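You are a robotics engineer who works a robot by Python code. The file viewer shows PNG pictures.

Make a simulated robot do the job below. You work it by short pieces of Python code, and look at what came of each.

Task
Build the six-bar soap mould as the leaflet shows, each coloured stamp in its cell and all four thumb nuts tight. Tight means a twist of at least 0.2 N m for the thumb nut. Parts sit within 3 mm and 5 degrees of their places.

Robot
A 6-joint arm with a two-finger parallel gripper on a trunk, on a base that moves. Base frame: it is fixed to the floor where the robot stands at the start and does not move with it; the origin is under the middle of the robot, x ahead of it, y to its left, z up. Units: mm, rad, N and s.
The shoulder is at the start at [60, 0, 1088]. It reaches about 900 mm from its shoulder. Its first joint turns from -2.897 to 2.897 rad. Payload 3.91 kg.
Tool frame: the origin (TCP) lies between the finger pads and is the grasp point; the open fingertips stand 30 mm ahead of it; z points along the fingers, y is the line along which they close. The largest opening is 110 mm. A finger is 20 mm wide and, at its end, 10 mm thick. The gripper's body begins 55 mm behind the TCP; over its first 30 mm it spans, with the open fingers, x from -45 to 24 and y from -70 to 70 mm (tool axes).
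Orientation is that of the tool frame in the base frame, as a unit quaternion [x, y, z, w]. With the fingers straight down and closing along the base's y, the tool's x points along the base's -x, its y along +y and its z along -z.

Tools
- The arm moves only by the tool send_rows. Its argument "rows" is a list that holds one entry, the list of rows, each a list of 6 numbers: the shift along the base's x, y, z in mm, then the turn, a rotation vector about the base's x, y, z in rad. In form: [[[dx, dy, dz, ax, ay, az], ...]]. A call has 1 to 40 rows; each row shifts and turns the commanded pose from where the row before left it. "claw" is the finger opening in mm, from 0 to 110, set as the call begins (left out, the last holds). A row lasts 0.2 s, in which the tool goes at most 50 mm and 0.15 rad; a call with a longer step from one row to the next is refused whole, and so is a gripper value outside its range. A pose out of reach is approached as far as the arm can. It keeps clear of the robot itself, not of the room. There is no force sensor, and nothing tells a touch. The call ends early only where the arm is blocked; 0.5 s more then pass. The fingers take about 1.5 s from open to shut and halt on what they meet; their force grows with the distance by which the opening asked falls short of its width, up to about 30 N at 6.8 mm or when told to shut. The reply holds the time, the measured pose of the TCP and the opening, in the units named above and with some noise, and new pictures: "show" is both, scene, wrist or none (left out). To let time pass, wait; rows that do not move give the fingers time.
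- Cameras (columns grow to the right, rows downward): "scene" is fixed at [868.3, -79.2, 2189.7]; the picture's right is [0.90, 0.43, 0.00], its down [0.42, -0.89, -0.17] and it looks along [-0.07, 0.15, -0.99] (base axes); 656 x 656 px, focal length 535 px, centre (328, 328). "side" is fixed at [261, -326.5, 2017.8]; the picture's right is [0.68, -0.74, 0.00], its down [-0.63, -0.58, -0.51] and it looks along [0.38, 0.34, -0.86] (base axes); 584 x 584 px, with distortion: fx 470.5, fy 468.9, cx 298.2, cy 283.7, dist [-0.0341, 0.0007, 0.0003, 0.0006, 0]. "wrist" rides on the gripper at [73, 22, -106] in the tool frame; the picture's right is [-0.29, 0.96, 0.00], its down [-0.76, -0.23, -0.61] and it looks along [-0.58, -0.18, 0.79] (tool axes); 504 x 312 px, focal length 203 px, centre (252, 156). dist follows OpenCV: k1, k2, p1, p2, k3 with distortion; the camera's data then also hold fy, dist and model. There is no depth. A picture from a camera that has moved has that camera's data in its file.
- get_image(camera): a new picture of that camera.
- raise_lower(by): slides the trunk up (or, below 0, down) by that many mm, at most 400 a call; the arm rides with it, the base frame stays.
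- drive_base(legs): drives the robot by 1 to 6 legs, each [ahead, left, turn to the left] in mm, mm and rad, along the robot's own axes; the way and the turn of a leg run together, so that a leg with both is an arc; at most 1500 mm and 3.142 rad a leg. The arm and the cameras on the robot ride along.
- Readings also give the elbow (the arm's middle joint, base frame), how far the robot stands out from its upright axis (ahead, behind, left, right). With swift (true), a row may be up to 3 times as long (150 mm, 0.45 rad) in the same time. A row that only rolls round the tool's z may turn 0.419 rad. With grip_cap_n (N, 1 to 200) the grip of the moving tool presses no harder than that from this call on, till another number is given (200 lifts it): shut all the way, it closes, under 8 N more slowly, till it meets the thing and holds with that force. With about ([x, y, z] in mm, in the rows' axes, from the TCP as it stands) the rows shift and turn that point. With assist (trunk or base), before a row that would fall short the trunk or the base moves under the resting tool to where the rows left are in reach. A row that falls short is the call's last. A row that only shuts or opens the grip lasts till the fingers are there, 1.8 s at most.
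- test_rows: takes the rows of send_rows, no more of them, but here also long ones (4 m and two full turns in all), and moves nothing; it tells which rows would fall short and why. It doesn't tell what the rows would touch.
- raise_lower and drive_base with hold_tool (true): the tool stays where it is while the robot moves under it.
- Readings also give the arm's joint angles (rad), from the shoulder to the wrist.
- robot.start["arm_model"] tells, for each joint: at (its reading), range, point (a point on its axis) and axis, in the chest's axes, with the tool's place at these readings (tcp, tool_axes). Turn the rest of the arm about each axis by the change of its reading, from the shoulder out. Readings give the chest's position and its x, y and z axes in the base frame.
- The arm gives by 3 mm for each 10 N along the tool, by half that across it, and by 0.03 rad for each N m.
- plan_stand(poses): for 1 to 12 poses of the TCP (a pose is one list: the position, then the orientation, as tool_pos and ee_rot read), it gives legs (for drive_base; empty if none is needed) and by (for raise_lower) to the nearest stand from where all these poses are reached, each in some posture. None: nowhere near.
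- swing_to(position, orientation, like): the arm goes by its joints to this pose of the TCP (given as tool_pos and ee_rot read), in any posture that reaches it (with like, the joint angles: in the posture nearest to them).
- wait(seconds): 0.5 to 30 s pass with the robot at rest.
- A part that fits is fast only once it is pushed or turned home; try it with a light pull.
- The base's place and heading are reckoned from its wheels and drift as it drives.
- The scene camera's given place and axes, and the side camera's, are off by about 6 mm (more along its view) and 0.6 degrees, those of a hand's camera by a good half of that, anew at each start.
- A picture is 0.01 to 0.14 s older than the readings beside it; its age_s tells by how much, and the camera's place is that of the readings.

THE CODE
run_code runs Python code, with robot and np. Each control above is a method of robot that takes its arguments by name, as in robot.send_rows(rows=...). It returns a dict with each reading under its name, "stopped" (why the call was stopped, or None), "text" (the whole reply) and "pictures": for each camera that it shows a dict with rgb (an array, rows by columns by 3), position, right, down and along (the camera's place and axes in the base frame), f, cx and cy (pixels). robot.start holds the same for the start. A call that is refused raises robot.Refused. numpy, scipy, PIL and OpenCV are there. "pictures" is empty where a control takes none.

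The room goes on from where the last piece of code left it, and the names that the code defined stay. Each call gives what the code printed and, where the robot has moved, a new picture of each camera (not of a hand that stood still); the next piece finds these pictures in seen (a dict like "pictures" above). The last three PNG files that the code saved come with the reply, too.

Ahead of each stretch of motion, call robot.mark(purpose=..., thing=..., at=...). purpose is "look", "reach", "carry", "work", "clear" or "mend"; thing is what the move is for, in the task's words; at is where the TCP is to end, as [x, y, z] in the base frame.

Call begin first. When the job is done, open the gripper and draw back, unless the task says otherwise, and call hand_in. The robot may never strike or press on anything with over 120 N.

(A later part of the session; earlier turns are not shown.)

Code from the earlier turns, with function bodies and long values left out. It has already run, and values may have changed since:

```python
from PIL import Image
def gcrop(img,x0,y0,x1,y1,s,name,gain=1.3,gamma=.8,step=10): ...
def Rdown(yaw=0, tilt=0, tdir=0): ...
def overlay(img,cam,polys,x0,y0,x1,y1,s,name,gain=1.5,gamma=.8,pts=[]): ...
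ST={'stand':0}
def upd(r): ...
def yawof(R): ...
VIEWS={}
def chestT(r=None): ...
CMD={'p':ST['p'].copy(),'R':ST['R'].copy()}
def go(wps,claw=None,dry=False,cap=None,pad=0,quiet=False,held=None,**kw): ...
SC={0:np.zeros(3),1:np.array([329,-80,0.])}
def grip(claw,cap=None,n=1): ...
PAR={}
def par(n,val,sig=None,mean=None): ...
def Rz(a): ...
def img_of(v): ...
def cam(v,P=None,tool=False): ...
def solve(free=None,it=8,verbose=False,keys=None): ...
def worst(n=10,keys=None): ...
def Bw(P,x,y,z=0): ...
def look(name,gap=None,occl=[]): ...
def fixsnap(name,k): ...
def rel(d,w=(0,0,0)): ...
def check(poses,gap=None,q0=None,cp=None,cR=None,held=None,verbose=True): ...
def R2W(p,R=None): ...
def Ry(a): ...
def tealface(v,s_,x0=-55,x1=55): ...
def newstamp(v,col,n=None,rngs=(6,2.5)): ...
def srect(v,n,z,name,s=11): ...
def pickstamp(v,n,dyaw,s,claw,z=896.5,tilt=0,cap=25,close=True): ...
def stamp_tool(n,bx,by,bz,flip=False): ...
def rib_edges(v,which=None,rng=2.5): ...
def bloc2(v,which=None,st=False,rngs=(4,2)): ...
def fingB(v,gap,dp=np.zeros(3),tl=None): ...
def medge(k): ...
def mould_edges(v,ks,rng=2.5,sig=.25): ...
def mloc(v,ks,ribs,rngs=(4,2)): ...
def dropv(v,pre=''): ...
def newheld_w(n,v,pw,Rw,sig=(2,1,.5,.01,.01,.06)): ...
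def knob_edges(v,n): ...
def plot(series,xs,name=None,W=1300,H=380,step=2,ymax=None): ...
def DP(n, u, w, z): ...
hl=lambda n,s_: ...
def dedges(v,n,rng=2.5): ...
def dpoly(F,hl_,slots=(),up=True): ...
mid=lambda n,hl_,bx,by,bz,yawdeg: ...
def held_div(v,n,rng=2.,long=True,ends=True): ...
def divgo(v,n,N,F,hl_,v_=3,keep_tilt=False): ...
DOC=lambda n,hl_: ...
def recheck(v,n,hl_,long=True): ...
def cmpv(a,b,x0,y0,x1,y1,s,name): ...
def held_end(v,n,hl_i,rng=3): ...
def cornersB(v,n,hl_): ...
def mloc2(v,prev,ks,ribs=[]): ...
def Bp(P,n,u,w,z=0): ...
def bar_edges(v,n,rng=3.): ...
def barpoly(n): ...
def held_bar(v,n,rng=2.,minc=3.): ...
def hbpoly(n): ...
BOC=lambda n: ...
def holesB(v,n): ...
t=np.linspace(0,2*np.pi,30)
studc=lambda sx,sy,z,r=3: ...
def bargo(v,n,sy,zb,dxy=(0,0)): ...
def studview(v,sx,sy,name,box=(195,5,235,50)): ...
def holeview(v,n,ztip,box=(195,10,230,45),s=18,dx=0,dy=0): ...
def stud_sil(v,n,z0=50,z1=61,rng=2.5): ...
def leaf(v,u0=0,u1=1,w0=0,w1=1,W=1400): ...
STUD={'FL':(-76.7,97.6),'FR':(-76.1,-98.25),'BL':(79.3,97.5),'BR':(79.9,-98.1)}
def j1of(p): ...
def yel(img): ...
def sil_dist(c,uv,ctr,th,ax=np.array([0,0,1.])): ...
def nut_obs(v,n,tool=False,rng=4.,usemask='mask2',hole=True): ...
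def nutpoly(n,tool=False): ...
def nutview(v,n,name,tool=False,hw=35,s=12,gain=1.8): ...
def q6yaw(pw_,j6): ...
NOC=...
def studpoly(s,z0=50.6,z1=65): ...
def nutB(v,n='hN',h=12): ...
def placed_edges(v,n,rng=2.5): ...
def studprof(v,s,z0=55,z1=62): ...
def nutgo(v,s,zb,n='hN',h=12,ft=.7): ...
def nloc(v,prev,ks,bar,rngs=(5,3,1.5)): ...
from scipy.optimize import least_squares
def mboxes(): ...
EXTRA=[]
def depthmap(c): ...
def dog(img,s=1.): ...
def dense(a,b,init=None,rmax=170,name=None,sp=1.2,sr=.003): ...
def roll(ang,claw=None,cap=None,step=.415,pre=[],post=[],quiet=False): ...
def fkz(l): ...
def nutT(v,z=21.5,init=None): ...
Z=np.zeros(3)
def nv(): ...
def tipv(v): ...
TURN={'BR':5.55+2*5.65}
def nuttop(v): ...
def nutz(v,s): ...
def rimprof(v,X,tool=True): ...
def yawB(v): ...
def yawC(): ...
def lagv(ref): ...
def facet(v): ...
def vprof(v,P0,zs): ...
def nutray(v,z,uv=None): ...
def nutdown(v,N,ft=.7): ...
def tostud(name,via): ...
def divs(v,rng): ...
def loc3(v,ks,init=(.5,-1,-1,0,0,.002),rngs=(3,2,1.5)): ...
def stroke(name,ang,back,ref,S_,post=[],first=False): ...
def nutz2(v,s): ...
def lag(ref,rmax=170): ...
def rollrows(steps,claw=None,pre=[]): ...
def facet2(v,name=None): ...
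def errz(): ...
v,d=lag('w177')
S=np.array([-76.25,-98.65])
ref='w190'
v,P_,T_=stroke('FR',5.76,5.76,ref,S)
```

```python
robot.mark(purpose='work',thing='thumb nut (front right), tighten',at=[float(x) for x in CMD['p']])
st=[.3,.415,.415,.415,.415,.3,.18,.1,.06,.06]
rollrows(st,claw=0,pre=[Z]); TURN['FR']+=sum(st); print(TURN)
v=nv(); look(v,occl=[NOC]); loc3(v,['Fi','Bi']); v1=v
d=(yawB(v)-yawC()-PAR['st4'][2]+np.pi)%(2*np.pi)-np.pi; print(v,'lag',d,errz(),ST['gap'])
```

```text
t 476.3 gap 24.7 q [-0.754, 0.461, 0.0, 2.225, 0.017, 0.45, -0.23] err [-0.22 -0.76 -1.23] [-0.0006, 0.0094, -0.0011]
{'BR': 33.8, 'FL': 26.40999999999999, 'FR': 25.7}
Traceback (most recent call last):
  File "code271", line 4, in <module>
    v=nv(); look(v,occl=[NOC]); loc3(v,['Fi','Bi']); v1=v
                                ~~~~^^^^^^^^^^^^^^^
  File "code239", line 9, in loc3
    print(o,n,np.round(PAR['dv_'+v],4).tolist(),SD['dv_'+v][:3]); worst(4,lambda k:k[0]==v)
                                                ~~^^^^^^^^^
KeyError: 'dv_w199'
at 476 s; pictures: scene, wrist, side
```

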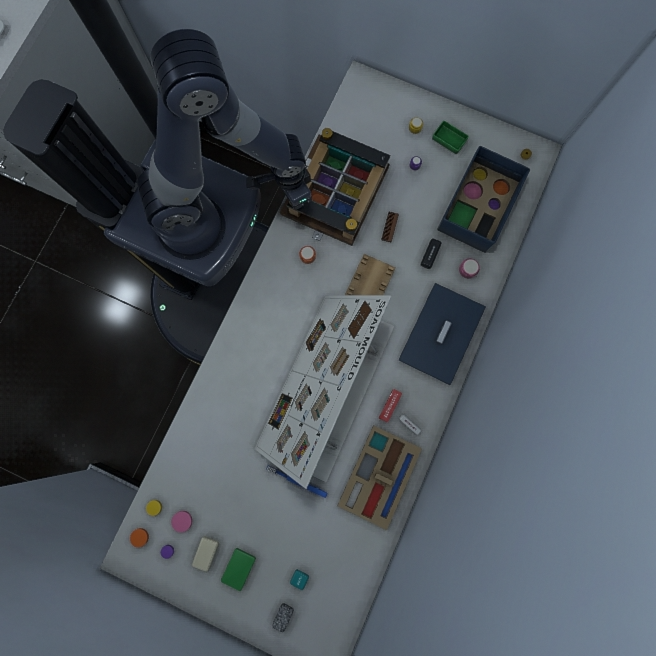

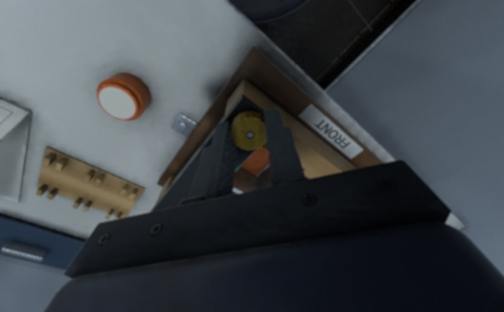

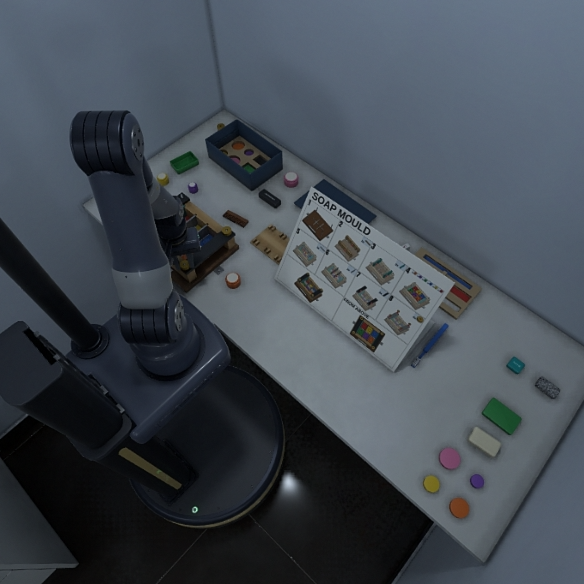

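```python
v1='w199'; PAR['dv_w199'][:]=[.5,-1,-1,0,0,.002]
d0=(yawB(v1)-yawC()-PAR['st4'][2]+np.pi)%(2*np.pi)-np.pi; print(d0)
def tighten(name,v1,n=8,st=(.07,.06),gap0=None):
    gap0=gap0 or ST['gap']
    for i in range(n):
        rollrows(list(st)); TURN[name]+=sum(st)
        v,d=lag(v1); print('   errz %.4f'%errz(),'turn %.2f'%TURN[name])
        if d>.009 or ST['gap']>gap0+.55: break
    return v,d
v,d=tighten('FR',v1,n=6)
```

```text
0.0020392956443071597
t 477.1 gap 24.7 q [-0.756, 0.461, 0.0, 2.229, 0.017, 0.443, -0.098] err [-0.32 -0.66 -1.33] [0.0031, 0.0061, -0.0044]
n 4678 corr 0.969 [1.8383, 0.4036, -0.0213, 0.002, -0.0011, 0.0035] sd [0.34 0.27 0.46]
w200 lag by picture -0.0020 gap 24.7 J6 -0.098
   errz -0.0044 turn 25.83
t 477.8 gap 24.7 q [-0.757, 0.461, 0.0, 2.229, 0.014, 0.443, 0.033] err [-0.22 -0.46 -1.33] [0.0038, 0.0035, 0.0008]
n 3946 corr 0.929 [1.2033, -2.5147, 0.6712, 0.0026, 0.0035, 0.0025] sd [0.44 0.21 0.58]
w201 lag by picture 0.0045 gap 24.7 J6 0.033
   errz 0.0008 turn 25.96
t 478.4 gap 24.8 q [-0.757, 0.459, 0.0, 2.231, 0.014, 0.442, 0.154] err [-0.12 -0.46 -1.33] [0.0047, -0.0011, 0.0087]
n 3803 corr 0.892 [0.7145, -0.6287, -0.3727, 0.007, 0.005, 0.0074] sd [0.48 0.25 0.65]
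w202 lag by picture 0.0162 gap 24.8 J6 0.154
   errz 0.0087 turn 26.09
at 478 s; pictures: scene, wrist, side
```

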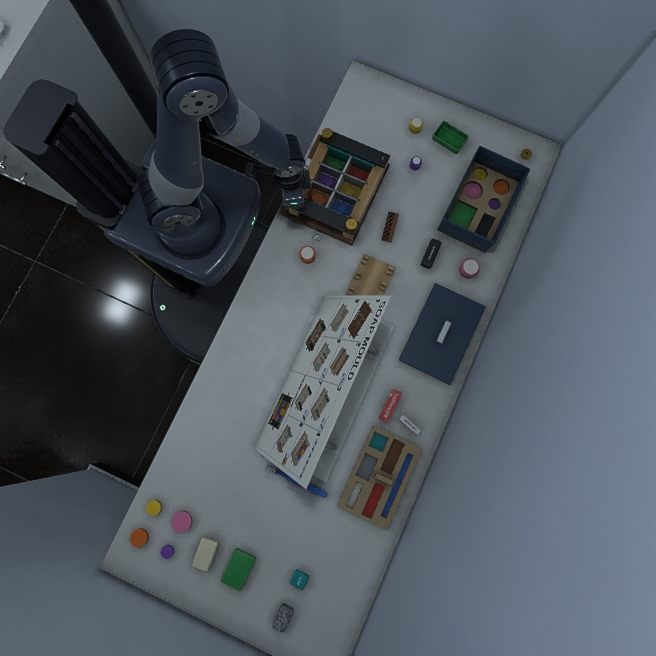

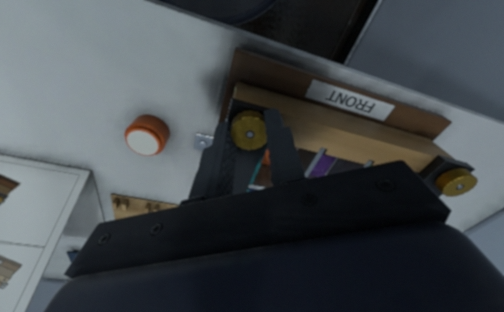

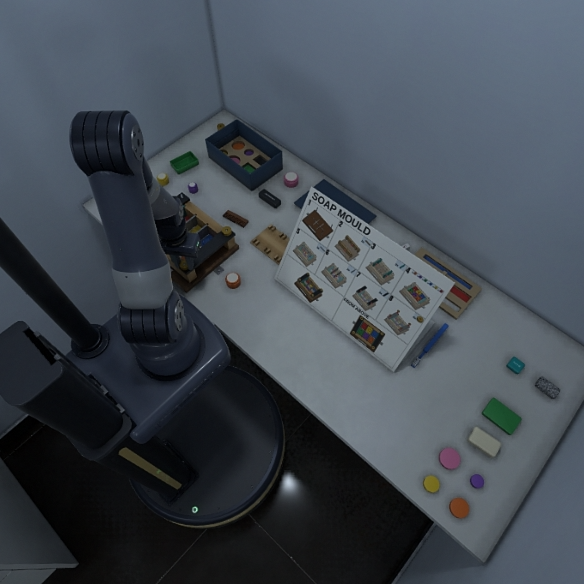

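```python
v1='w202'
rollrows([.06,.06,.06]); TURN['FR']+=.18; v,d=lag(v1); print(errz())
for i in range(3):
    if ST['gap']>=25.35: break
    rollrows([.05]); TURN['FR']+=.05; v,d=lag(v1); print(errz())
```

```text
t 479.3 gap 25.3 q [-0.756, 0.461, 0.0, 2.227, 0.014, 0.442, 0.337] err [ 0.28  0.94 -1.03] [0.0033, 0.0018, 0.0054]
n 5763 corr 0.944 [0.7625, -2.1475, -0.996, 0.003, 0.0051, 0.0034] sd [0.41 0.39 0.6 ]
w203 lag by picture 0.0089 gap 25.3 J6 0.337
0.005365981648101747
t 479.8 gap 25.8 q [-0.756, 0.461, 0.0, 2.229, 0.009, 0.436, 0.391] err [ 0.68  1.04 -1.03] [0.0058, -0.0021, 0.0047]
n 5723 corr 0.937 [1.1779, -1.6481, -0.1835, 0.0059, 0.0054, 0.0028] sd [0.4  0.38 0.57]
w204 lag by picture 0.0092 gap 25.8 J6 0.391
0.004730565162806944
at 480 s; pictures: scene, wrist, side
```

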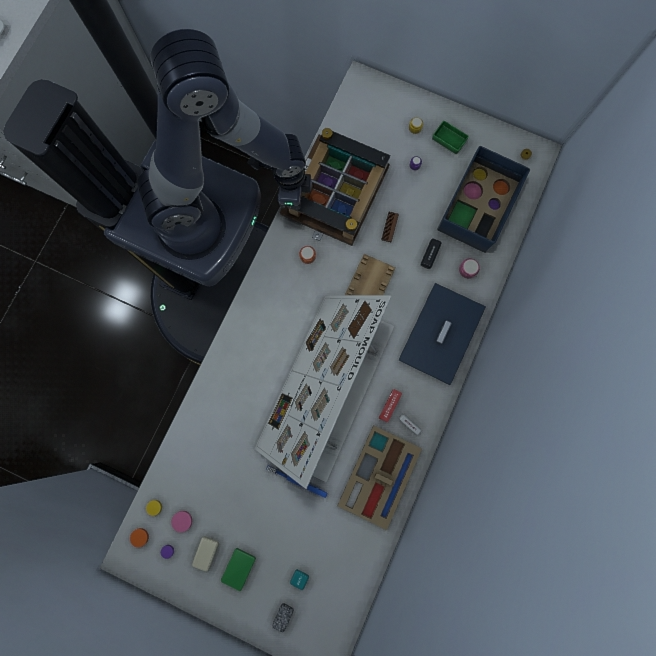

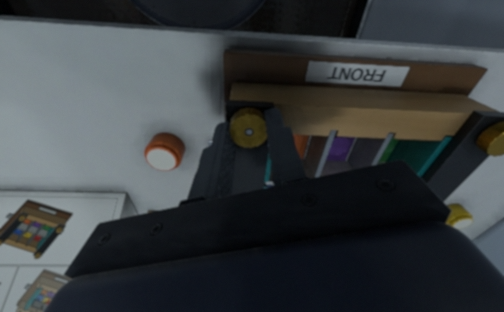

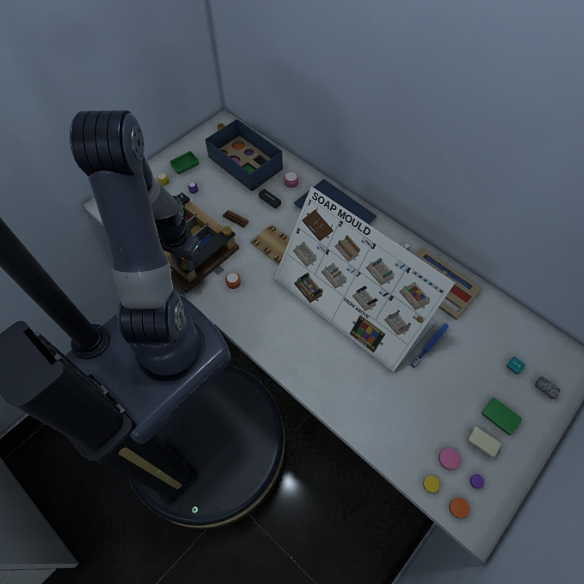

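```python
robot.mark(purpose='clear',thing='thumb nut (front right)',at=[float(x) for x in CMD['p']+[0,0,50]])
d1=d; grip(38); v,d=lag('w204'); print('spring-back',d1-d, errz()); print(nutz2(v,S))
```

```text
t 480.3 pos [576.9, 375.2, 966.7] yaw 19.00 z-axis [0.0102, 0.0118, -0.9999] gap 37.7 stopped None q [-0.759, 0.463, 0.0, 2.229, 0.007, 0.436, 0.407] base [326.8, 199.7, -0.014] chest z 1147.5
n 7641 corr 0.990 [1.6178, -2.1611, -0.3539, 0.0047, 0.0044, 0.0019] sd [0.35 0.3  0.52]
w205 lag by picture -0.0011 gap 37.7 J6 0.407
spring-back 0.010357303094485015 -0.0054800182217437775
(array([-76.22, -99.07,  67.52]), array([ 1.85, -0.35, 19.45]))
at 480 s; pictures: scene, wrist, side
```

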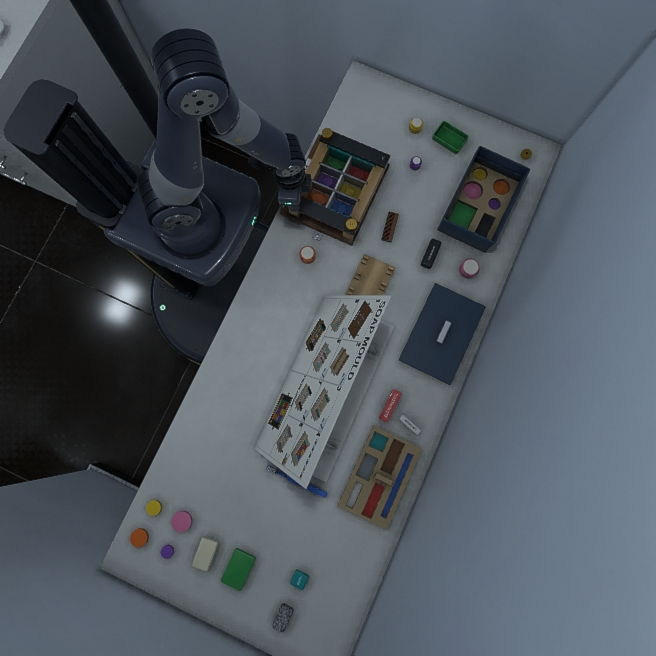

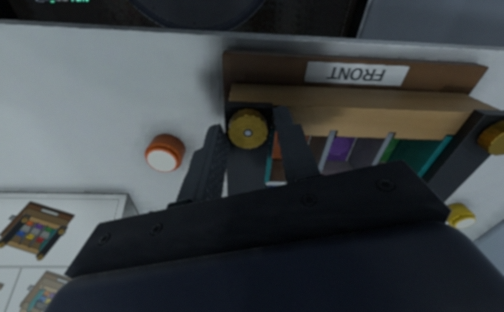

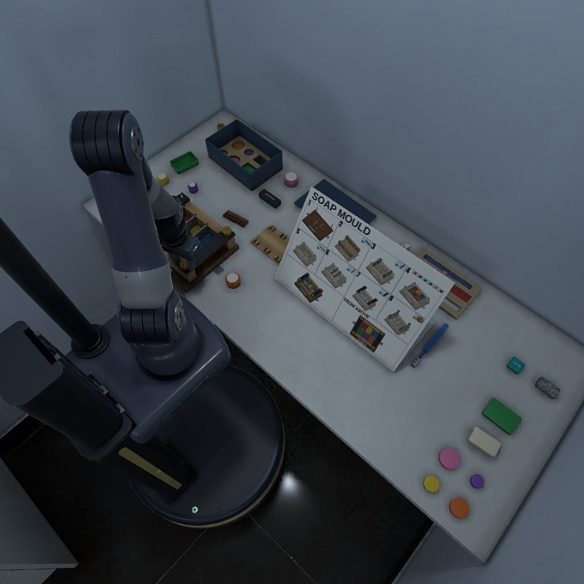

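```python
EXTRA.append((-89.5,-63,-111.5,-85.5,55,65))
print(SC); print(ST['r']['text'])
```

```text
{0: array([0., 0., 0.]), 1: array([329., -80.,   0.]), 2: array([328.5, 493.5,   0. ]), 3: array([424.5, -65.2,   0. ]), 4: array([326.8, 199.7,   0. ])}
clock: 480.3
tool_pos: [576.9, 375.2, 966.7]
ee_rot: [-0.165, 0.986, 0.005, 0.006]
finger_gap: 37.7
joint angles: [-0.759, 0.463, 0.0, 2.229, 0.007, 0.436, 0.407]
elbow: [487.9, 291.7, 1487.2]
joints allow a turn about the tool's z of: [2.618, -3.316]
trunk travel left (down, up): [-588.0, 2.0]
robot x, y, heading: [326.8, 199.7, -0.014]
stands out: [304.0, 296.0, 296.0, 296.0]
chest position: [328.3, 199.8, 1147.5]
chest axes: [[0.9999, -0.0136, -0.0002], [0.0136, 0.9999, -0.0009], [0.0002, 0.0009, 1.0]]
at 480 s; pictures: none, as the robot has not moved
```

```python
r=robot.get_image(camera='scene'); I=r['pictures']['scene']['rgb']; gcrop(I,420,90,600,250,6,'a.png',gain=1.8,step=20)
r=robot.get_image(camera='side'); I=r['pictures']['side']['rgb']; gcrop(I,150,80,310,210,7,'b.png',gain=1.8,step=20)
print([k for k in PAR if not k.startswith('dv_')])
```

```text
['S', 'D', 'mount', 'st1', 'st0', 'board', 'bdim', 'bedge', 'p_screw', 'p_orjar', 'p_w1h1', 'p_w1h2', 'p_n1', 'p_n2', 'p_n3', 'p_w2h1', 'p_w2h2', 'p_b1h1', 'p_b1h2', 'p_ylid', 'p_olid', 'p_plid', 'p_vlid', 'p_red', 'p_orange', 'p_purple', 'p_b2h1', 'p_b2h2', 'p_n4', 'p_yjar', 'p_vjar', 'p_pjar', 'p_tcorner', 'p_green', 'p_lfA', 'p_lfB', 'p_lfN', 'p_lfC', 'p_lfD', 'p_lfE', 'p_lfF', 'p_lfG', 'fing', 'label', 'bth', 'zl', 'wdim', 'wall1', 'h1', 'wallB', 'wg', 'wall2', 'table', 'rib', 'h2', 'wallF', 'st2', 'tdim', 'teal1', 'h3', 'h3b', 'teal2', 'h4', 'wF39', 'wB31', 'wB27', 'wB33', 'sdim', 'yellow', 'purple', 'green', 'orange', 'red', 'blue', 'hy', 'yB', 'b_w47yB',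 'b_w48yB', 'st3', 'b_w49purple', 'b_w49orange', 'redP', 'b_w50redP', 'hr', 'b_w51hr', 'b_w52hr', 'b_w53hr', 'b_w54hr', 'rB', 'b_w55rB', 'blueP', 'b_w56blueP', 'hb', 'b_w57hb', 'mo', 'mos', 'bB', 'b_w61bB', 'orangeP', 'b_w62orangeP', 'ho', 'b_w63ho', 'b_w64ho', 'oB', 'b_w67oB', 'st4', 'greenP', 'b_w69greenP', 'hg', 'b_w70hg', 'b_w71hg', 'kn', 'kB', 'kT', 'gB', 'b_w75gB', 'b_w75oB', 'purpleP', 'b_w76purpleP', 'hp', 'b_w77hp', 'b_w78oB', 'b_w78bB', 'b_w79oB', 'b_w81oB', 'b_w81hp', 'pB', 'b_w84pB', 'b_w84yB', 'b_w84oB', 'b_w84bB', 'ddim', 'dL', 'dC1', 'dC2', 'hL', 'hx', 'hC', 'hD', 'barA', 'bard', 'hA', 'sdFL', 'sdBL', 'sdFR', 'sdBR', 'sdr', 'barB', 'hB', 'barL', 'nutd', 'N2', 'N1', 'hN', 'barR', 'tmpN']
at 480 s; pictures: a.png, b.png
```

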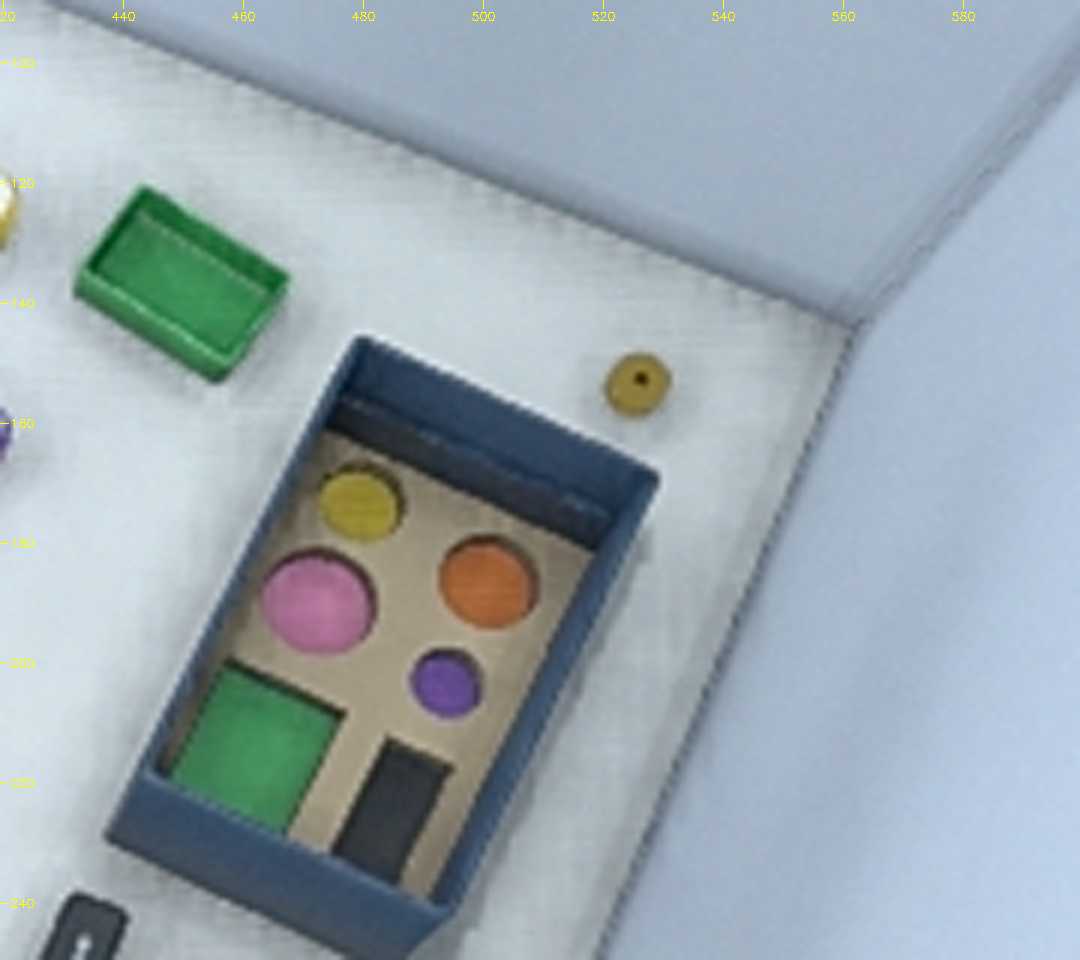

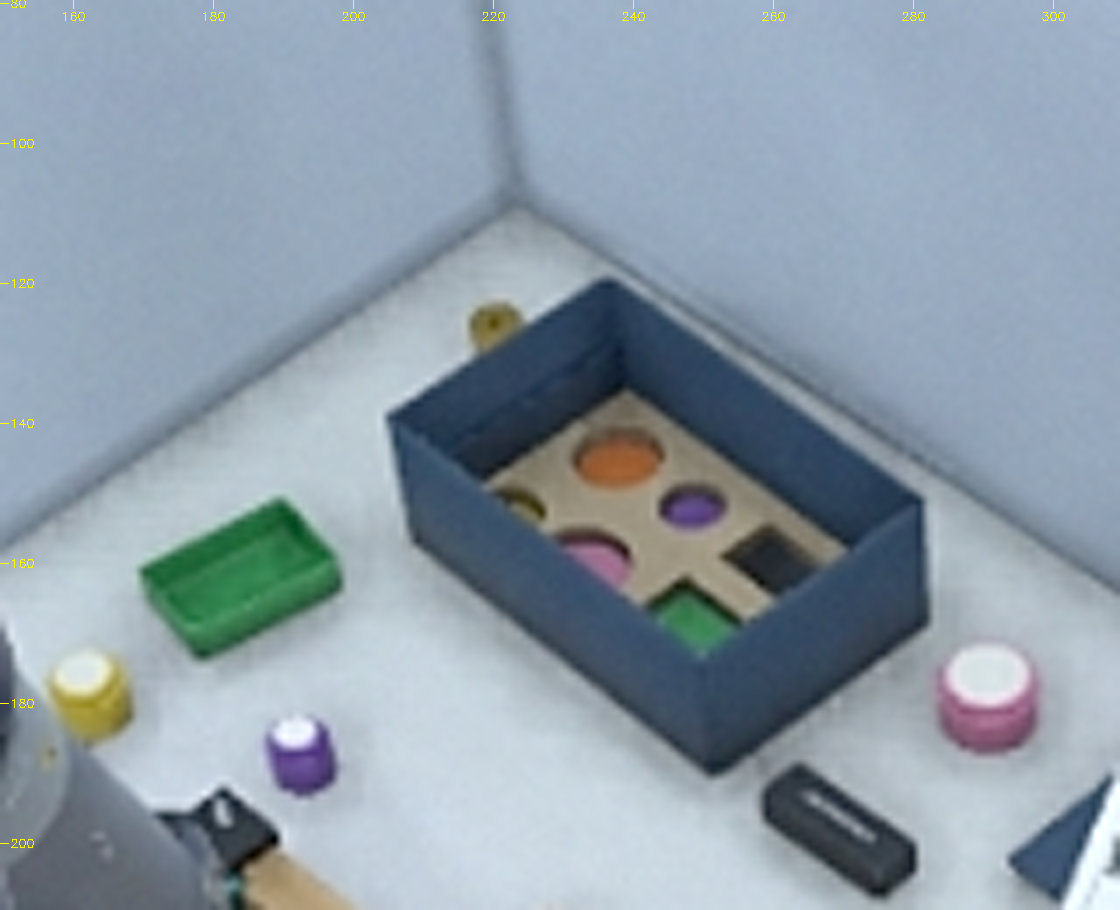

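```python
def tri2(uS,uD):
    a=cam('S'); b=cam('D'); da=a.ray(np.array([uS],float)+.5)[0]; db=b.ray(np.array([uD],float)+.5)[0]
    x=np.linalg.lstsq(np.c_[da,-db],b.p-a.p,rcond=None)[0]; A=a.p+x[0]*da; B=b.p+x[1]*db; return (A+B)/2,np.linalg.norm(A-B)
def onz(k,u,z):
    c=cam(k); d=c.ray(np.array([u],float)+.5)[0]; return c.p+d*(z-c.p[2])/d[2]
S_=lambda X,Y:(420+X/6-.5,90+Y/6-.5); D_=lambda X,Y:(150+X/7-.5,80+Y/7-.5)
print('nut',tri2(S_(641,379),D_(493,323)))
print('box LB',tri2(S_(660,475),D_(608,277)),'LF',tri2(S_(360,335),D_(387,416)))
print('corner',tri2(S_(856,326),D_(517,203)))
for u in [S_(856,326),S_(600,220),S_(300,97),S_(60,2),S_(720,665),S_(605,940)]: print('S',onz('S',u,861))
for u in [D_(517,203),D_(250,383),D_(5,547),D_(800,385),D_(1115,590)]: print('D',onz('D',u,861))
N4=np.array([1059.7,773.2,873.3])
for bx,by,hd in ((329,490,0),(350,490,0),(350,450,0)):
  for yaw in (0,20,45,70,90):
    for lean in (0,8):
        cp=np.array([bx+1.5,by,1148.]); cR=Rz(hd); R=Rdown(yaw,lean,45) if lean else Rdown(yaw)
        m,qs=check([(N4-R[:,2]*21.3,R)],gap=38,q0=[-.4,1.2,0,1.,0,.9,0],cp=cp,cR=cR,verbose=False); print(bx,by,yaw,lean,np.round(R[:,2],2),m[0][[0,3,4,5]],qs[0])
```

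```text
nut (array([1059.51,  773.93,  871.74]), np.float64(0.5218175425233031))
box LB (array([1074.16,  695.21,  936.21]), np.float64(0.613326462153466)) LF (array([936.48, 698.98, 938.63]), np.float64(0.5058881161077132))
corner (array([1138.97,  845.6 ,  859.74]), np.float64(0.16056932822216144))
S [1138.7   844.82  861.  ]
S [1016.04  844.79  861.  ]
S [870.41 844.2  861.  ]
S [752.91 842.15 861.  ]
S [1141.89  669.06  861.  ]
S [1142.56  530.46  861.  ]
D [1138.02  844.23  861.  ]
D [954.14 841.61 861.  ]
D [798.79 840.54 861.  ]
D [1140.75  637.57  861.  ]
D [1142.7  426.7  861. ]
329 490 0 0 [ 0.  0. -1.] [ 18.13  39.3   14.8  863.9 ] [-0.4   1.72  0.   -0.17 -0.    1.53  0.4 ]
329 490 0 8 [ 0.1   0.1  -0.99] [  0.    47.43  22.56 860.15] [-0.38  1.64  0.    0.01  0.06  1.36  0.38]
329 490 20 0 [ 0.  0. -1.] [ 18.12  35.86   9.91 863.9 ] [-0.4   1.72  0.   -0.17 -0.    1.53  0.05]
329 490 20 8 [ 0.1   0.1  -0.99] [  0.    44.09  17.83 861.02] [-0.38  1.64  0.    0.01  0.06  1.36  0.03]
329 490 45 0 [ 0.  0. -1.] [ 18.11  28.44  13.94 863.9 ] [-0.4   1.72  0.   -0.17 -0.    1.53 -0.38]
329 490 45 8 [ 0.1   0.1  -0.99] [  0.    36.21  21.71 862.6 ] [-0.38  1.64  0.    0.01  0.06  1.36 -0.41]
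329 490 70 0 [ 0.  0. -1.] [ 18.11  24.41  21.36 863.9 ] [-0.4   1.72  0.   -0.17 -0.    1.53 -0.82]
329 490 70 8 [ 0.1   0.1  -0.99] [  0.    32.33  29.59 861.02] [-0.38  1.64  0.    0.01  0.06  1.36 -0.85]
329 490 90 0 [ 0.  0. -1.] [ 18.11  29.3   24.8  863.9 ] [-0.4   1.72  0.   -0.17 -0.    1.53 -1.17]
329 490 90 8 [ 0.1   0.1  -0.99] [  0.    37.06  32.93 860.15] [-0.38  1.64  0.    0.01  0.06  1.36 -1.2 ]
350 490 0 0 [ 0.  0. -1.] [  4.65  39.3   14.8  863.9 ] [-0.41  1.72  0.   -0.17 -0.    1.57  0.41]
350 490 0 8 [ 0.1   0.1  -0.99] [  0.    47.43  22.56 860.15] [-0.4   1.49  0.    0.34  0.06  1.19  0.38]
350 490 20 0 [ 0.  0. -1.] [  4.64  35.86   9.91 863.9 ] [-0.41  1.72  0.   -0.17 -0.    1.57  0.06]
350 490 20 8 [ 0.1   0.1  -0.99] [  0.    44.09  17.83 861.02] [-0.4   1.48  0.    0.34  0.06  1.19  0.03]
350 490 45 0 [ 0.  0. -1.] [  4.63  28.44  13.94 863.9 ] [-0.41  1.72  0.   -0.17 -0.    1.57 -0.37]
350 490 45 8 [ 0.1   0.1  -0.99] [  0.    36.21  21.71 862.6 ] [-0.4   1.48  0.    0.34  0.06  1.19 -0.41]
350 490 70 0 [ 0.  0. -1.] [  4.63  24.41  21.36 863.9 ] [-0.41  1.72  0.   -0.17 -0.    1.57 -0.81]
350 490 70 8 [ 0.1   0.1  -0.99] [  0.    32.33  29.59 861.02] [-0.4   1.48  0.    0.34  0.06  1.19 -0.84]
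350 490 90 0 [ 0.  0. -1.] [  4.63  29.3   24.8  863.9 ] [-0.41  1.72  0.   -0.17 -0.    1.57 -1.16]
350 490 90 8 [ 0.1   0.1  -0.99] [  0.    37.06  32.93 860.15] [-0.4   1.48  0.    0.34  0.06  1.19 -1.19]
350 450 0 0 [ 0.  0. -1.] [ 16.49  39.3   14.8  863.9 ] [-0.46  1.72  0.   -0.17 -0.    1.53  0.46]
350 450 0 8 [ 0.1   0.1  -0.99] [  0.    47.43  22.56 860.15] [-0.45  1.6   0.    0.09  0.05  1.32  0.44]
350 450 20 0 [ 0.  0. -1.] [ 16.49  35.86   9.91 863.9 ] [-0.46  1.72  0.   -0.17 -0.    1.53  0.11]
350 450 20 8 [ 0.1   0.1  -0.99] [  0.    44.09  17.83 861.02] [-0.45  1.6   0.    0.09  0.05  1.32  0.09]
350 450 45 0 [ 0.  0. -1.] [ 16.48  28.44  13.94 863.9 ] [-0.46  1.72  0.   -0.17 -0.    1.53 -0.32]
350 450 45 8 [ 0.1   0.1  -0.99] [  0.    36.21  21.71 862.6 ] [-0.45  1.6   0.    0.09  0.05  1.32 -0.35]
350 450 70 0 [ 0.  0. -1.] [ 16.47  24.41  21.36 863.9 ] [-0.46  1.72  0.   -0.17 -0.    1.53 -0.76]
350 450 70 8 [ 0.1   0.1  -0.99] [  0.    32.33  29.59 861.02] [-0.45  1.6   0.    0.09  0.05  1.32 -0.78]
350 450 90 0 [ 0.  0. -1.] [ 16.47  29.3   24.8  863.9 ] [-0.46  1.72  0.   -0.17 -0.    1.53 -1.11]
350 450 90 8 [ 0.1   0.1  -0.99] [  0.    37.06  32.93 860.15] [-0.45  1.6   0.    0.09  0.05  1.32 -1.13]
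at 480 s; pictures: none, as the robot has not moved
```

```python
I0=robot.start['pictures']['side']['rgb']; gcrop(I0,20,160,260,480,4,'a.png',gain=2.6,gamma=.7,step=20)
r=robot.get_image(camera='side'); I=r['pictures']['side']['rgb']; gcrop(I,20,260,300,540,4,'b.png',gain=2.6,gamma=.7,step=20)
r=robot.get_image(camera='scene'); I=r['pictures']['scene']['rgb']; gcrop(I,80,120,330,370,4,'c.png',gain=2.6,gamma=.7,step=20)
```

```text
at 480 s; pictures: a.png, b.png, c.png
```

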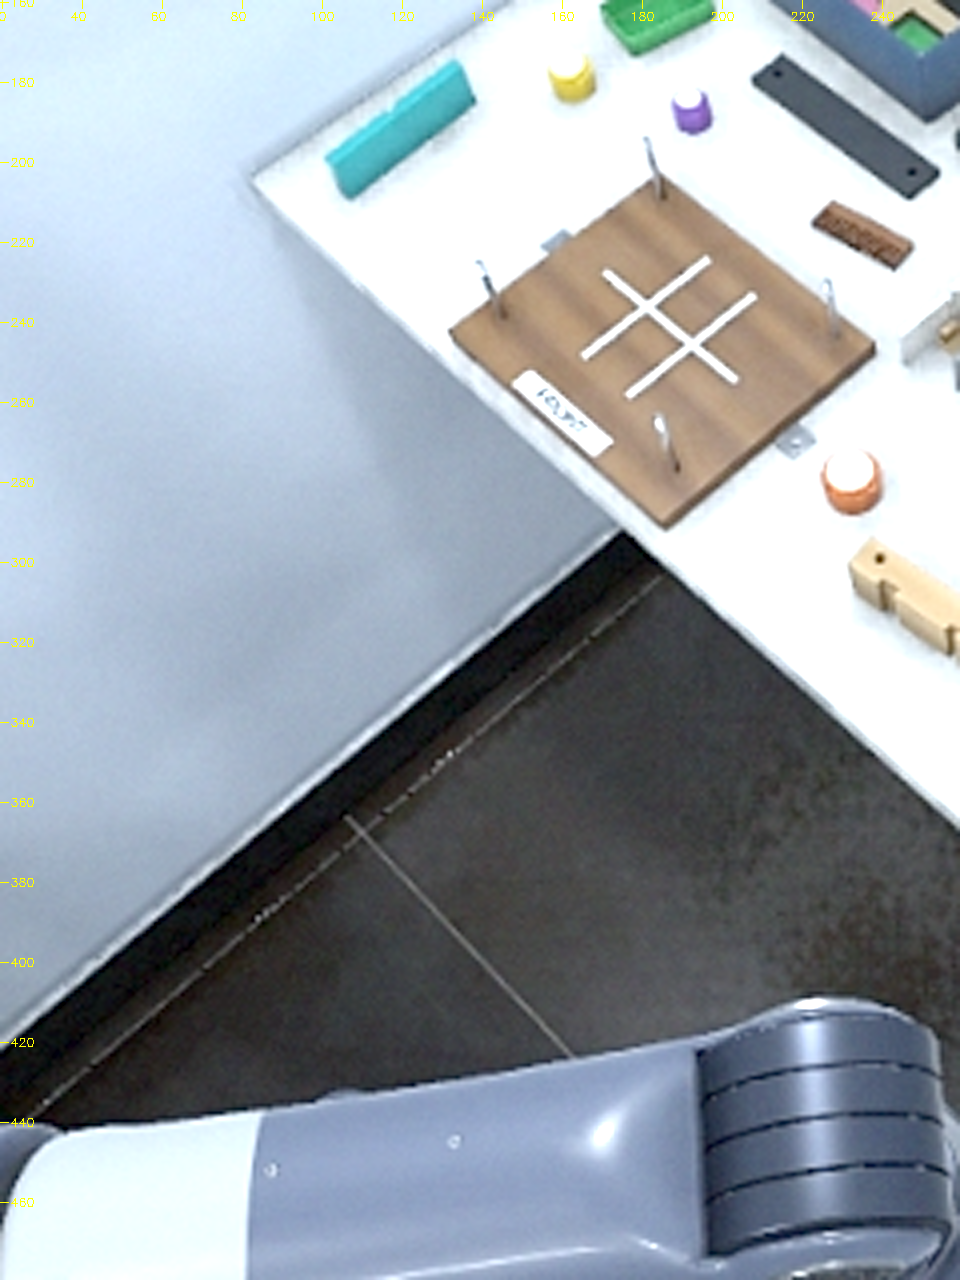

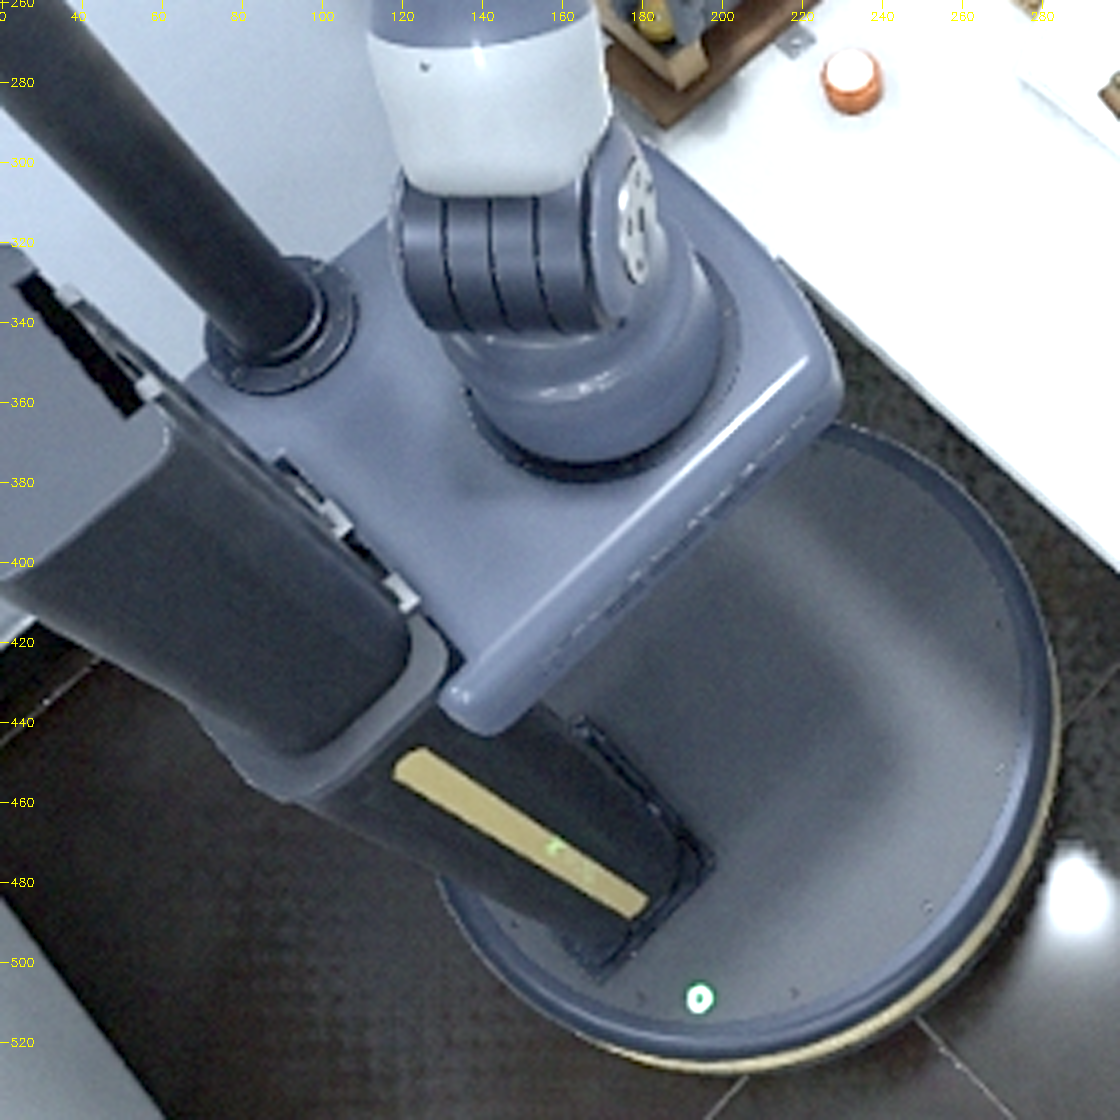

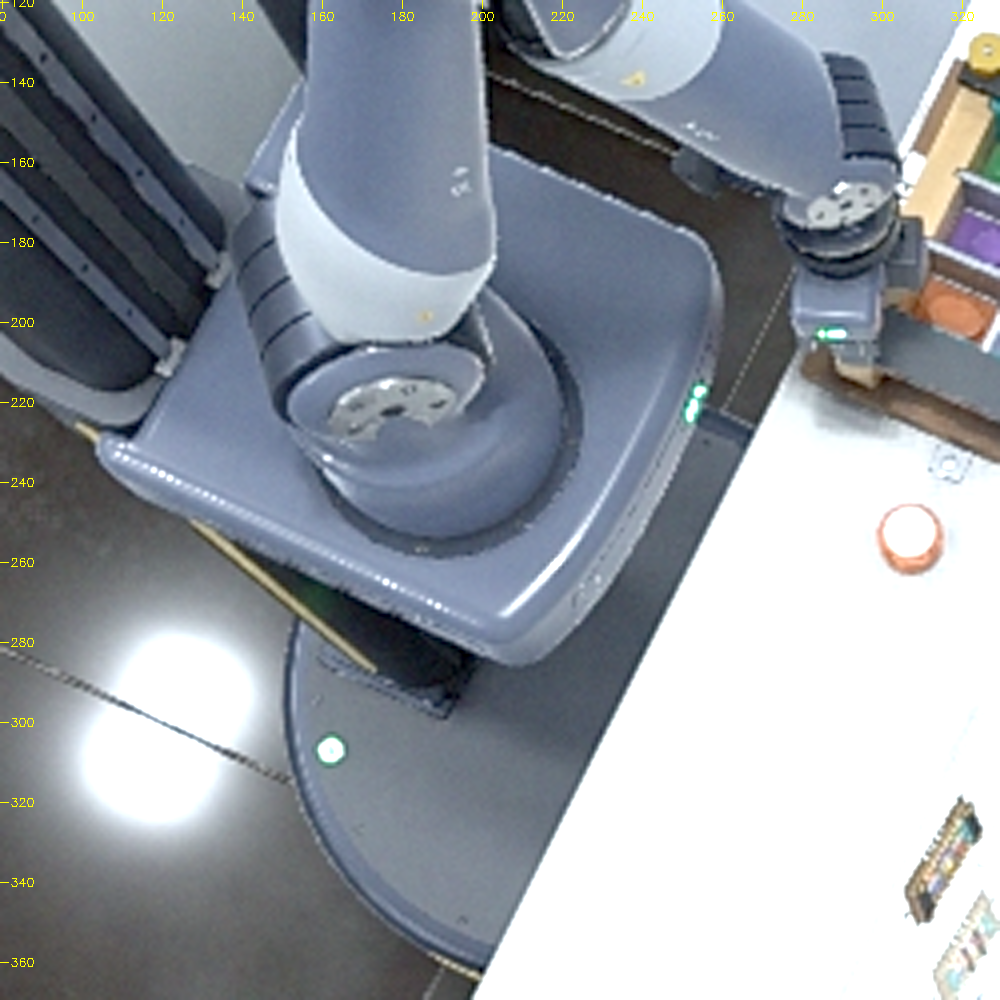

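```python
S2=lambda X,Y:(80+X/4-.5,120+Y/4-.5); D2=lambda X,Y:(20+X/4-.5,260+Y/4-.5); D1=lambda X,Y:(20+X/4-.5,160+Y/4-.5)
print('FR corner hl',tri2(S2(507,615),D2(806,356)))
print('FR corner seam',tri2(S2(522,650),D2(832,405)))
print('FR corner low',tri2(S2(520,665),D2(838,418)))
print('BR corner',tri2(S2(107,455),D2(456,695)))
for z in (980,960,940,920): print(z,[np.round(onz('S',S2(*u),z),0) for u in ((724,300),(700,410),(640,540),(570,625),(695,235))])
for z in (0,60,100,140): print(z,[np.round(onz('D',D1(*u),z),0) for u in ((620,533),(300,800),(5,1043))],[np.round(onz('D',D1(*u),z),0) for u in ((640,560),(320,830),(10,1085))])
print('base ring',[np.round(onz('D',D2(*u),z),0) for z in (200,250) for u in ((1058,730),(740,1072))])
```

```text
FR corner hl (array([470.75, 105.73, 963.96]), np.float64(0.8736354939408426))
FR corner seam (array([470.3 ,  96.76, 903.4 ]), np.float64(3.8863849958251486))
FR corner low (array([469.42,  90.39, 892.58]), np.float64(1.105391248565131))
BR corner (array([206.45,  93.79, 969.04]), np.float64(5.929803762667214))
980 [array([505., 333., 980.]), array([523., 264., 980.]), array([527., 177., 980.]), array([513., 113., 980.]), array([470., 363., 980.])]
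960 [array([499., 340., 960.]), array([517., 270., 960.]), array([521., 181., 960.]), array([507., 116., 960.]), array([464., 370., 960.])]
940 [array([492., 347., 940.]), array([511., 276., 940.]), array([515., 185., 940.]), array([500., 120., 940.]), array([457., 378., 940.])]
920 [array([486., 353., 920.]), array([505., 281., 920.]), array([509., 190., 920.]), array([494., 123., 920.]), array([450., 385., 920.])]
0 [array([702., 887.,   0.]), array([227., 883.,   0.]), array([-154.,  885.,    0.])] [array([694., 840.,   0.]), array([221., 837.,   0.]), array([-174.,  841.,    0.])]
60 [array([689., 851.,  60.]), array([228., 847.,  60.]), array([-142.,  849.,   60.])] [array([681., 805.,  60.]), array([223., 802.,  60.]), array([-161.,  806.,   60.])]
100 [array([680., 827., 100.]), array([229., 823., 100.]), array([-133.,  824.,  100.])] [array([673., 782., 100.]), array([224., 779., 100.]), array([-152.,  783.,  100.])]
140 [array([671., 803., 140.]), array([230., 799., 140.]), array([-125.,  800.,  140.])] [array([664., 759., 140.]), array([225., 756., 140.]), array([-143.,  760.,  140.])]
base ring [array([522., -31., 200.]), array([127., -29., 200.]), array([515., -39., 250.]), array([131., -37., 250.])]
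at 480 s; pictures: none, as the robot has not moved
```

```python
fixsnap('S4a','S'); fixsnap('D4a','D')
robot.mark(purpose='clear',thing='thumb nut (front right)',at=[float(x) for x in CMD['p']+[15,0,70]])
go([rel([0,0,35]),(CMD['p']+[15,0,70],Rdown(40))],v=30,blend=15)
robot.mark(purpose='reach',thing='fourth thumb nut',at=[float(x) for x in CMD['p']+[35,322,0]])
r=upd(robot.drive_base(legs=[[31,322,0]])); print(r['text'])
b=r['robot x, y, heading']; ST['stand']=5; SC[5]=np.array([b[0],b[1],0.]); CMD['p']=ST['p'].copy(); CMD['R']=Rdown(yawof(ST['R']))
par('st5',[.2,-13.7,-b[2]],[8,8,.01]); v=nv(); look(v); print(v); fixsnap('S5a','S'); fixsnap('D5a','D')
```

```text
t 482.0 pos [593.9, 373.4, 1037.8] yaw 39.73 z-axis [-0.0041, 0.0113, -0.9999] gap 37.7 stopped None q [-0.712, 0.246, 0.0, 2.14, 0.017, 0.75, -0.009] base [326.9, 199.6, -0.014] chest z 1147.5
  err [1.68 1.14 0.27] [0.0113, 0.0041, -0.0047]
clock: 484.0
tool_pos: [631.2, 705.6, 1037.4]
ee_rot: [-0.337, 0.941, 0.005, -0.001]
finger_gap: 37.7
joint angles: [-0.709, 0.244, 0.0, 2.143, 0.017, 0.75, -0.01]
elbow: [472.2, 569.7, 1508.5]
trunk travel left (down, up): [-588.0, 2.0]
robot x, y, heading: [362.7, 534.9, -0.022]
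stands out: [323.0, 296.0, 297.0, 296.0]
chest position: [365.5, 533.8, 1147.9]
chest axes: [[0.9998, -0.0196, -0.0005], [0.0196, 0.9998, -0.0024], [0.0005, 0.0024, 1.0]]
w206
at 484 s; pictures: scene, wrist, side
```

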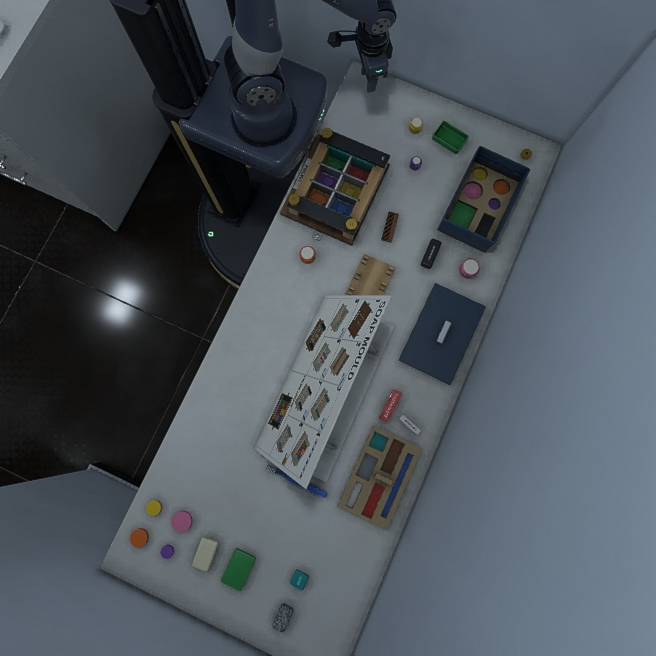

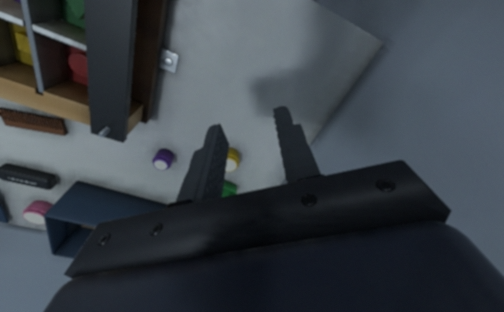

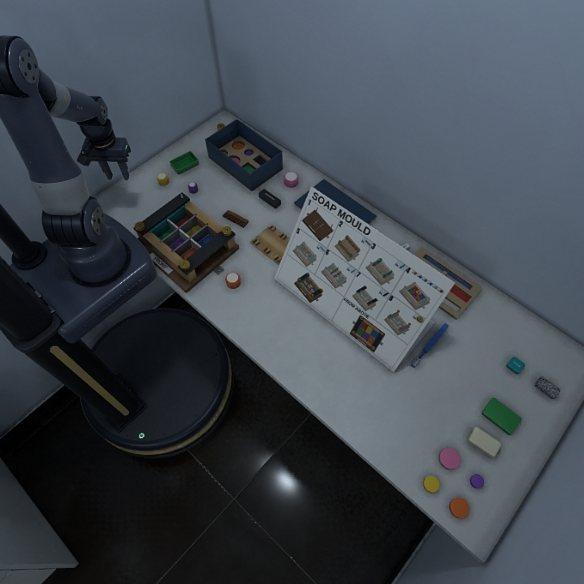

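```python
v='w206'
def modelpolys():
    P_=[]
    for k in ('Bi','Bo','Fi','Fo','Li'):
        for fn in medge(k): P_.append(list(fn(PAR)))
    for A,B in (((-58,25.2),(58,25.2)),((-58,-25.8),(58,-25.8)),((.65,-70),(.65,70))): P_.append([Bw(PAR,*A,40),Bw(PAR,*B,40)])
    P_+=studpoly(STUD['BL'])+barpoly('barL')[:1]
    for n in ('p_vjar','p_yjar','p_pjar','p_tcorner'): P_.append([PAR[n]+[4*np.cos(x),4*np.sin(x),0] for x in t])
    P_.append([np.array(x,float) for x in ((1074.2,695.2,937),(936.5,699,937))])
    return P_
overlay(img_of(v),cam(v),modelpolys(),0,0,400,240,4,'a.png',gain=2.); print(PAR['p_vjar'],PAR['p_yjar'],PAR['p_screw'])
```

```text
[803.35 623.81 886.16] [760.76 724.05 886.23] [651.27 333.84 862.99]
at 484 s; pictures: a.png
```

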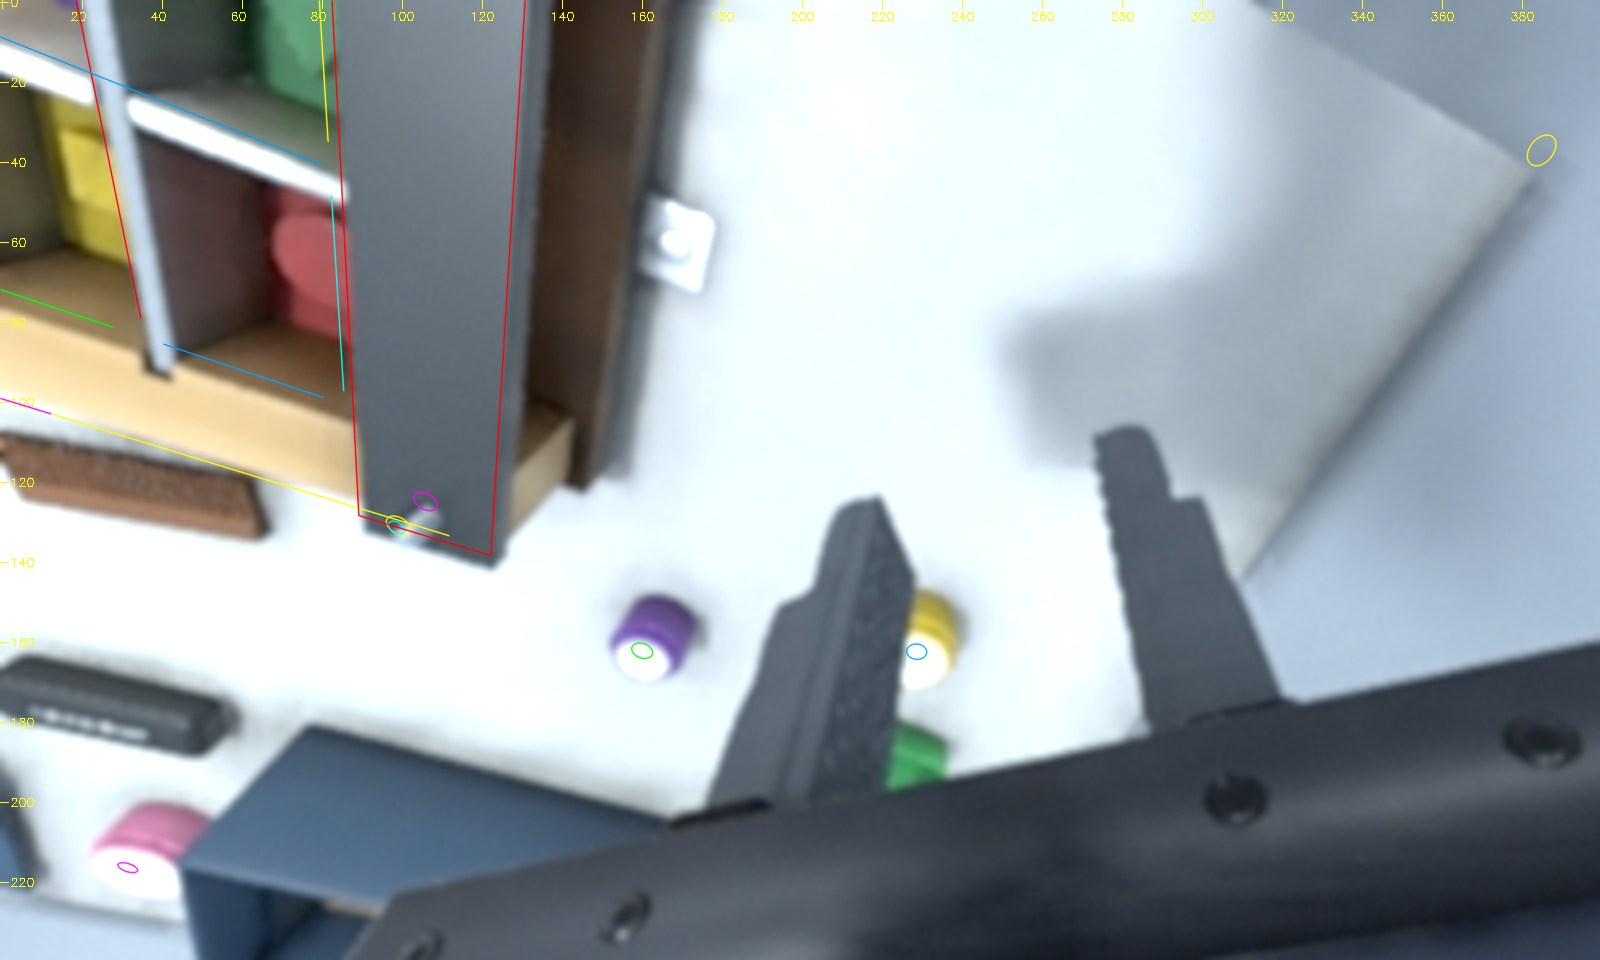

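```python
v='w206'
pts=[(PAR['p_vjar'],(160.2,164.2)),(PAR['p_pjar'],(34.5,217.5)),(PAR['p_tcorner'],(384,42)),(Bw(PAR,.65,25.2,40),(29,25)),(Bw(PAR,*STUD['BL'],65),(100.6,134)),(np.array([936.5,699,937]),None)]
def f(x):
    PAR['st5'][:]=x; c=cam(v); return np.r_[np.concatenate([c.proj(np.array(X)[None])[0]-u for X,u in pts if u]),(x[2]-.022)/.01]
o=least_squares(f,PAR['st5'].copy(),x_scale=[1,1,.003]); print(np.round(o.x,4).tolist(),np.round(o.fun,1)); PAR['st5'][:]=o.x
dropv(v,'m')
for r_ in (3,2,1.5):
    n=mould_edges(v,['Bi','Bo'],r_); n2=divs(v,r_); solve(free=['st5','dv_'+v])
print(n,n2,np.round(PAR['st5'],4).tolist(),np.round(PAR['dv_'+v],4).tolist()); worst(4,lambda k:k[0]==v)
overlay(img_of(v),cam(v),modelpolys(),0,0,400,240,4,'a.png',gain=2.)
print(R2W(*chestT()))
```

```text
[-3.538, -16.705, 0.0232] [ 1.6  0.7 -0.9  0.7  0.5  0.3 -1.7 -0.7  1.1  1.4  0.1]
{'Bi': 28, 'Bo': 13} 57 [-3.1248, -17.997, 0.0181] [-0.0191, -0.0238, -1.1971, 0.0032, 0.0031, -0.0001]
[(('w206', 'mBo0'), np.float64(4.3), np.float64(4.3)), (('w206', 'mBo1'), np.float64(1.6), np.float64(-0.0)), (('w206', 'mdiv5'), np.float64(0.5), np.float64(-0.4)), (('w206', 'mBi2'), np.float64(0.2), np.float64(-0.0))]
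(array([ 362.39,  515.85, 1147.9 ]), array([[ 1.,  0.,  0.],
       [-0.,  1.,  0.],
       [-0., -0.,  1.]]))
at 484 s; pictures: a.png
```

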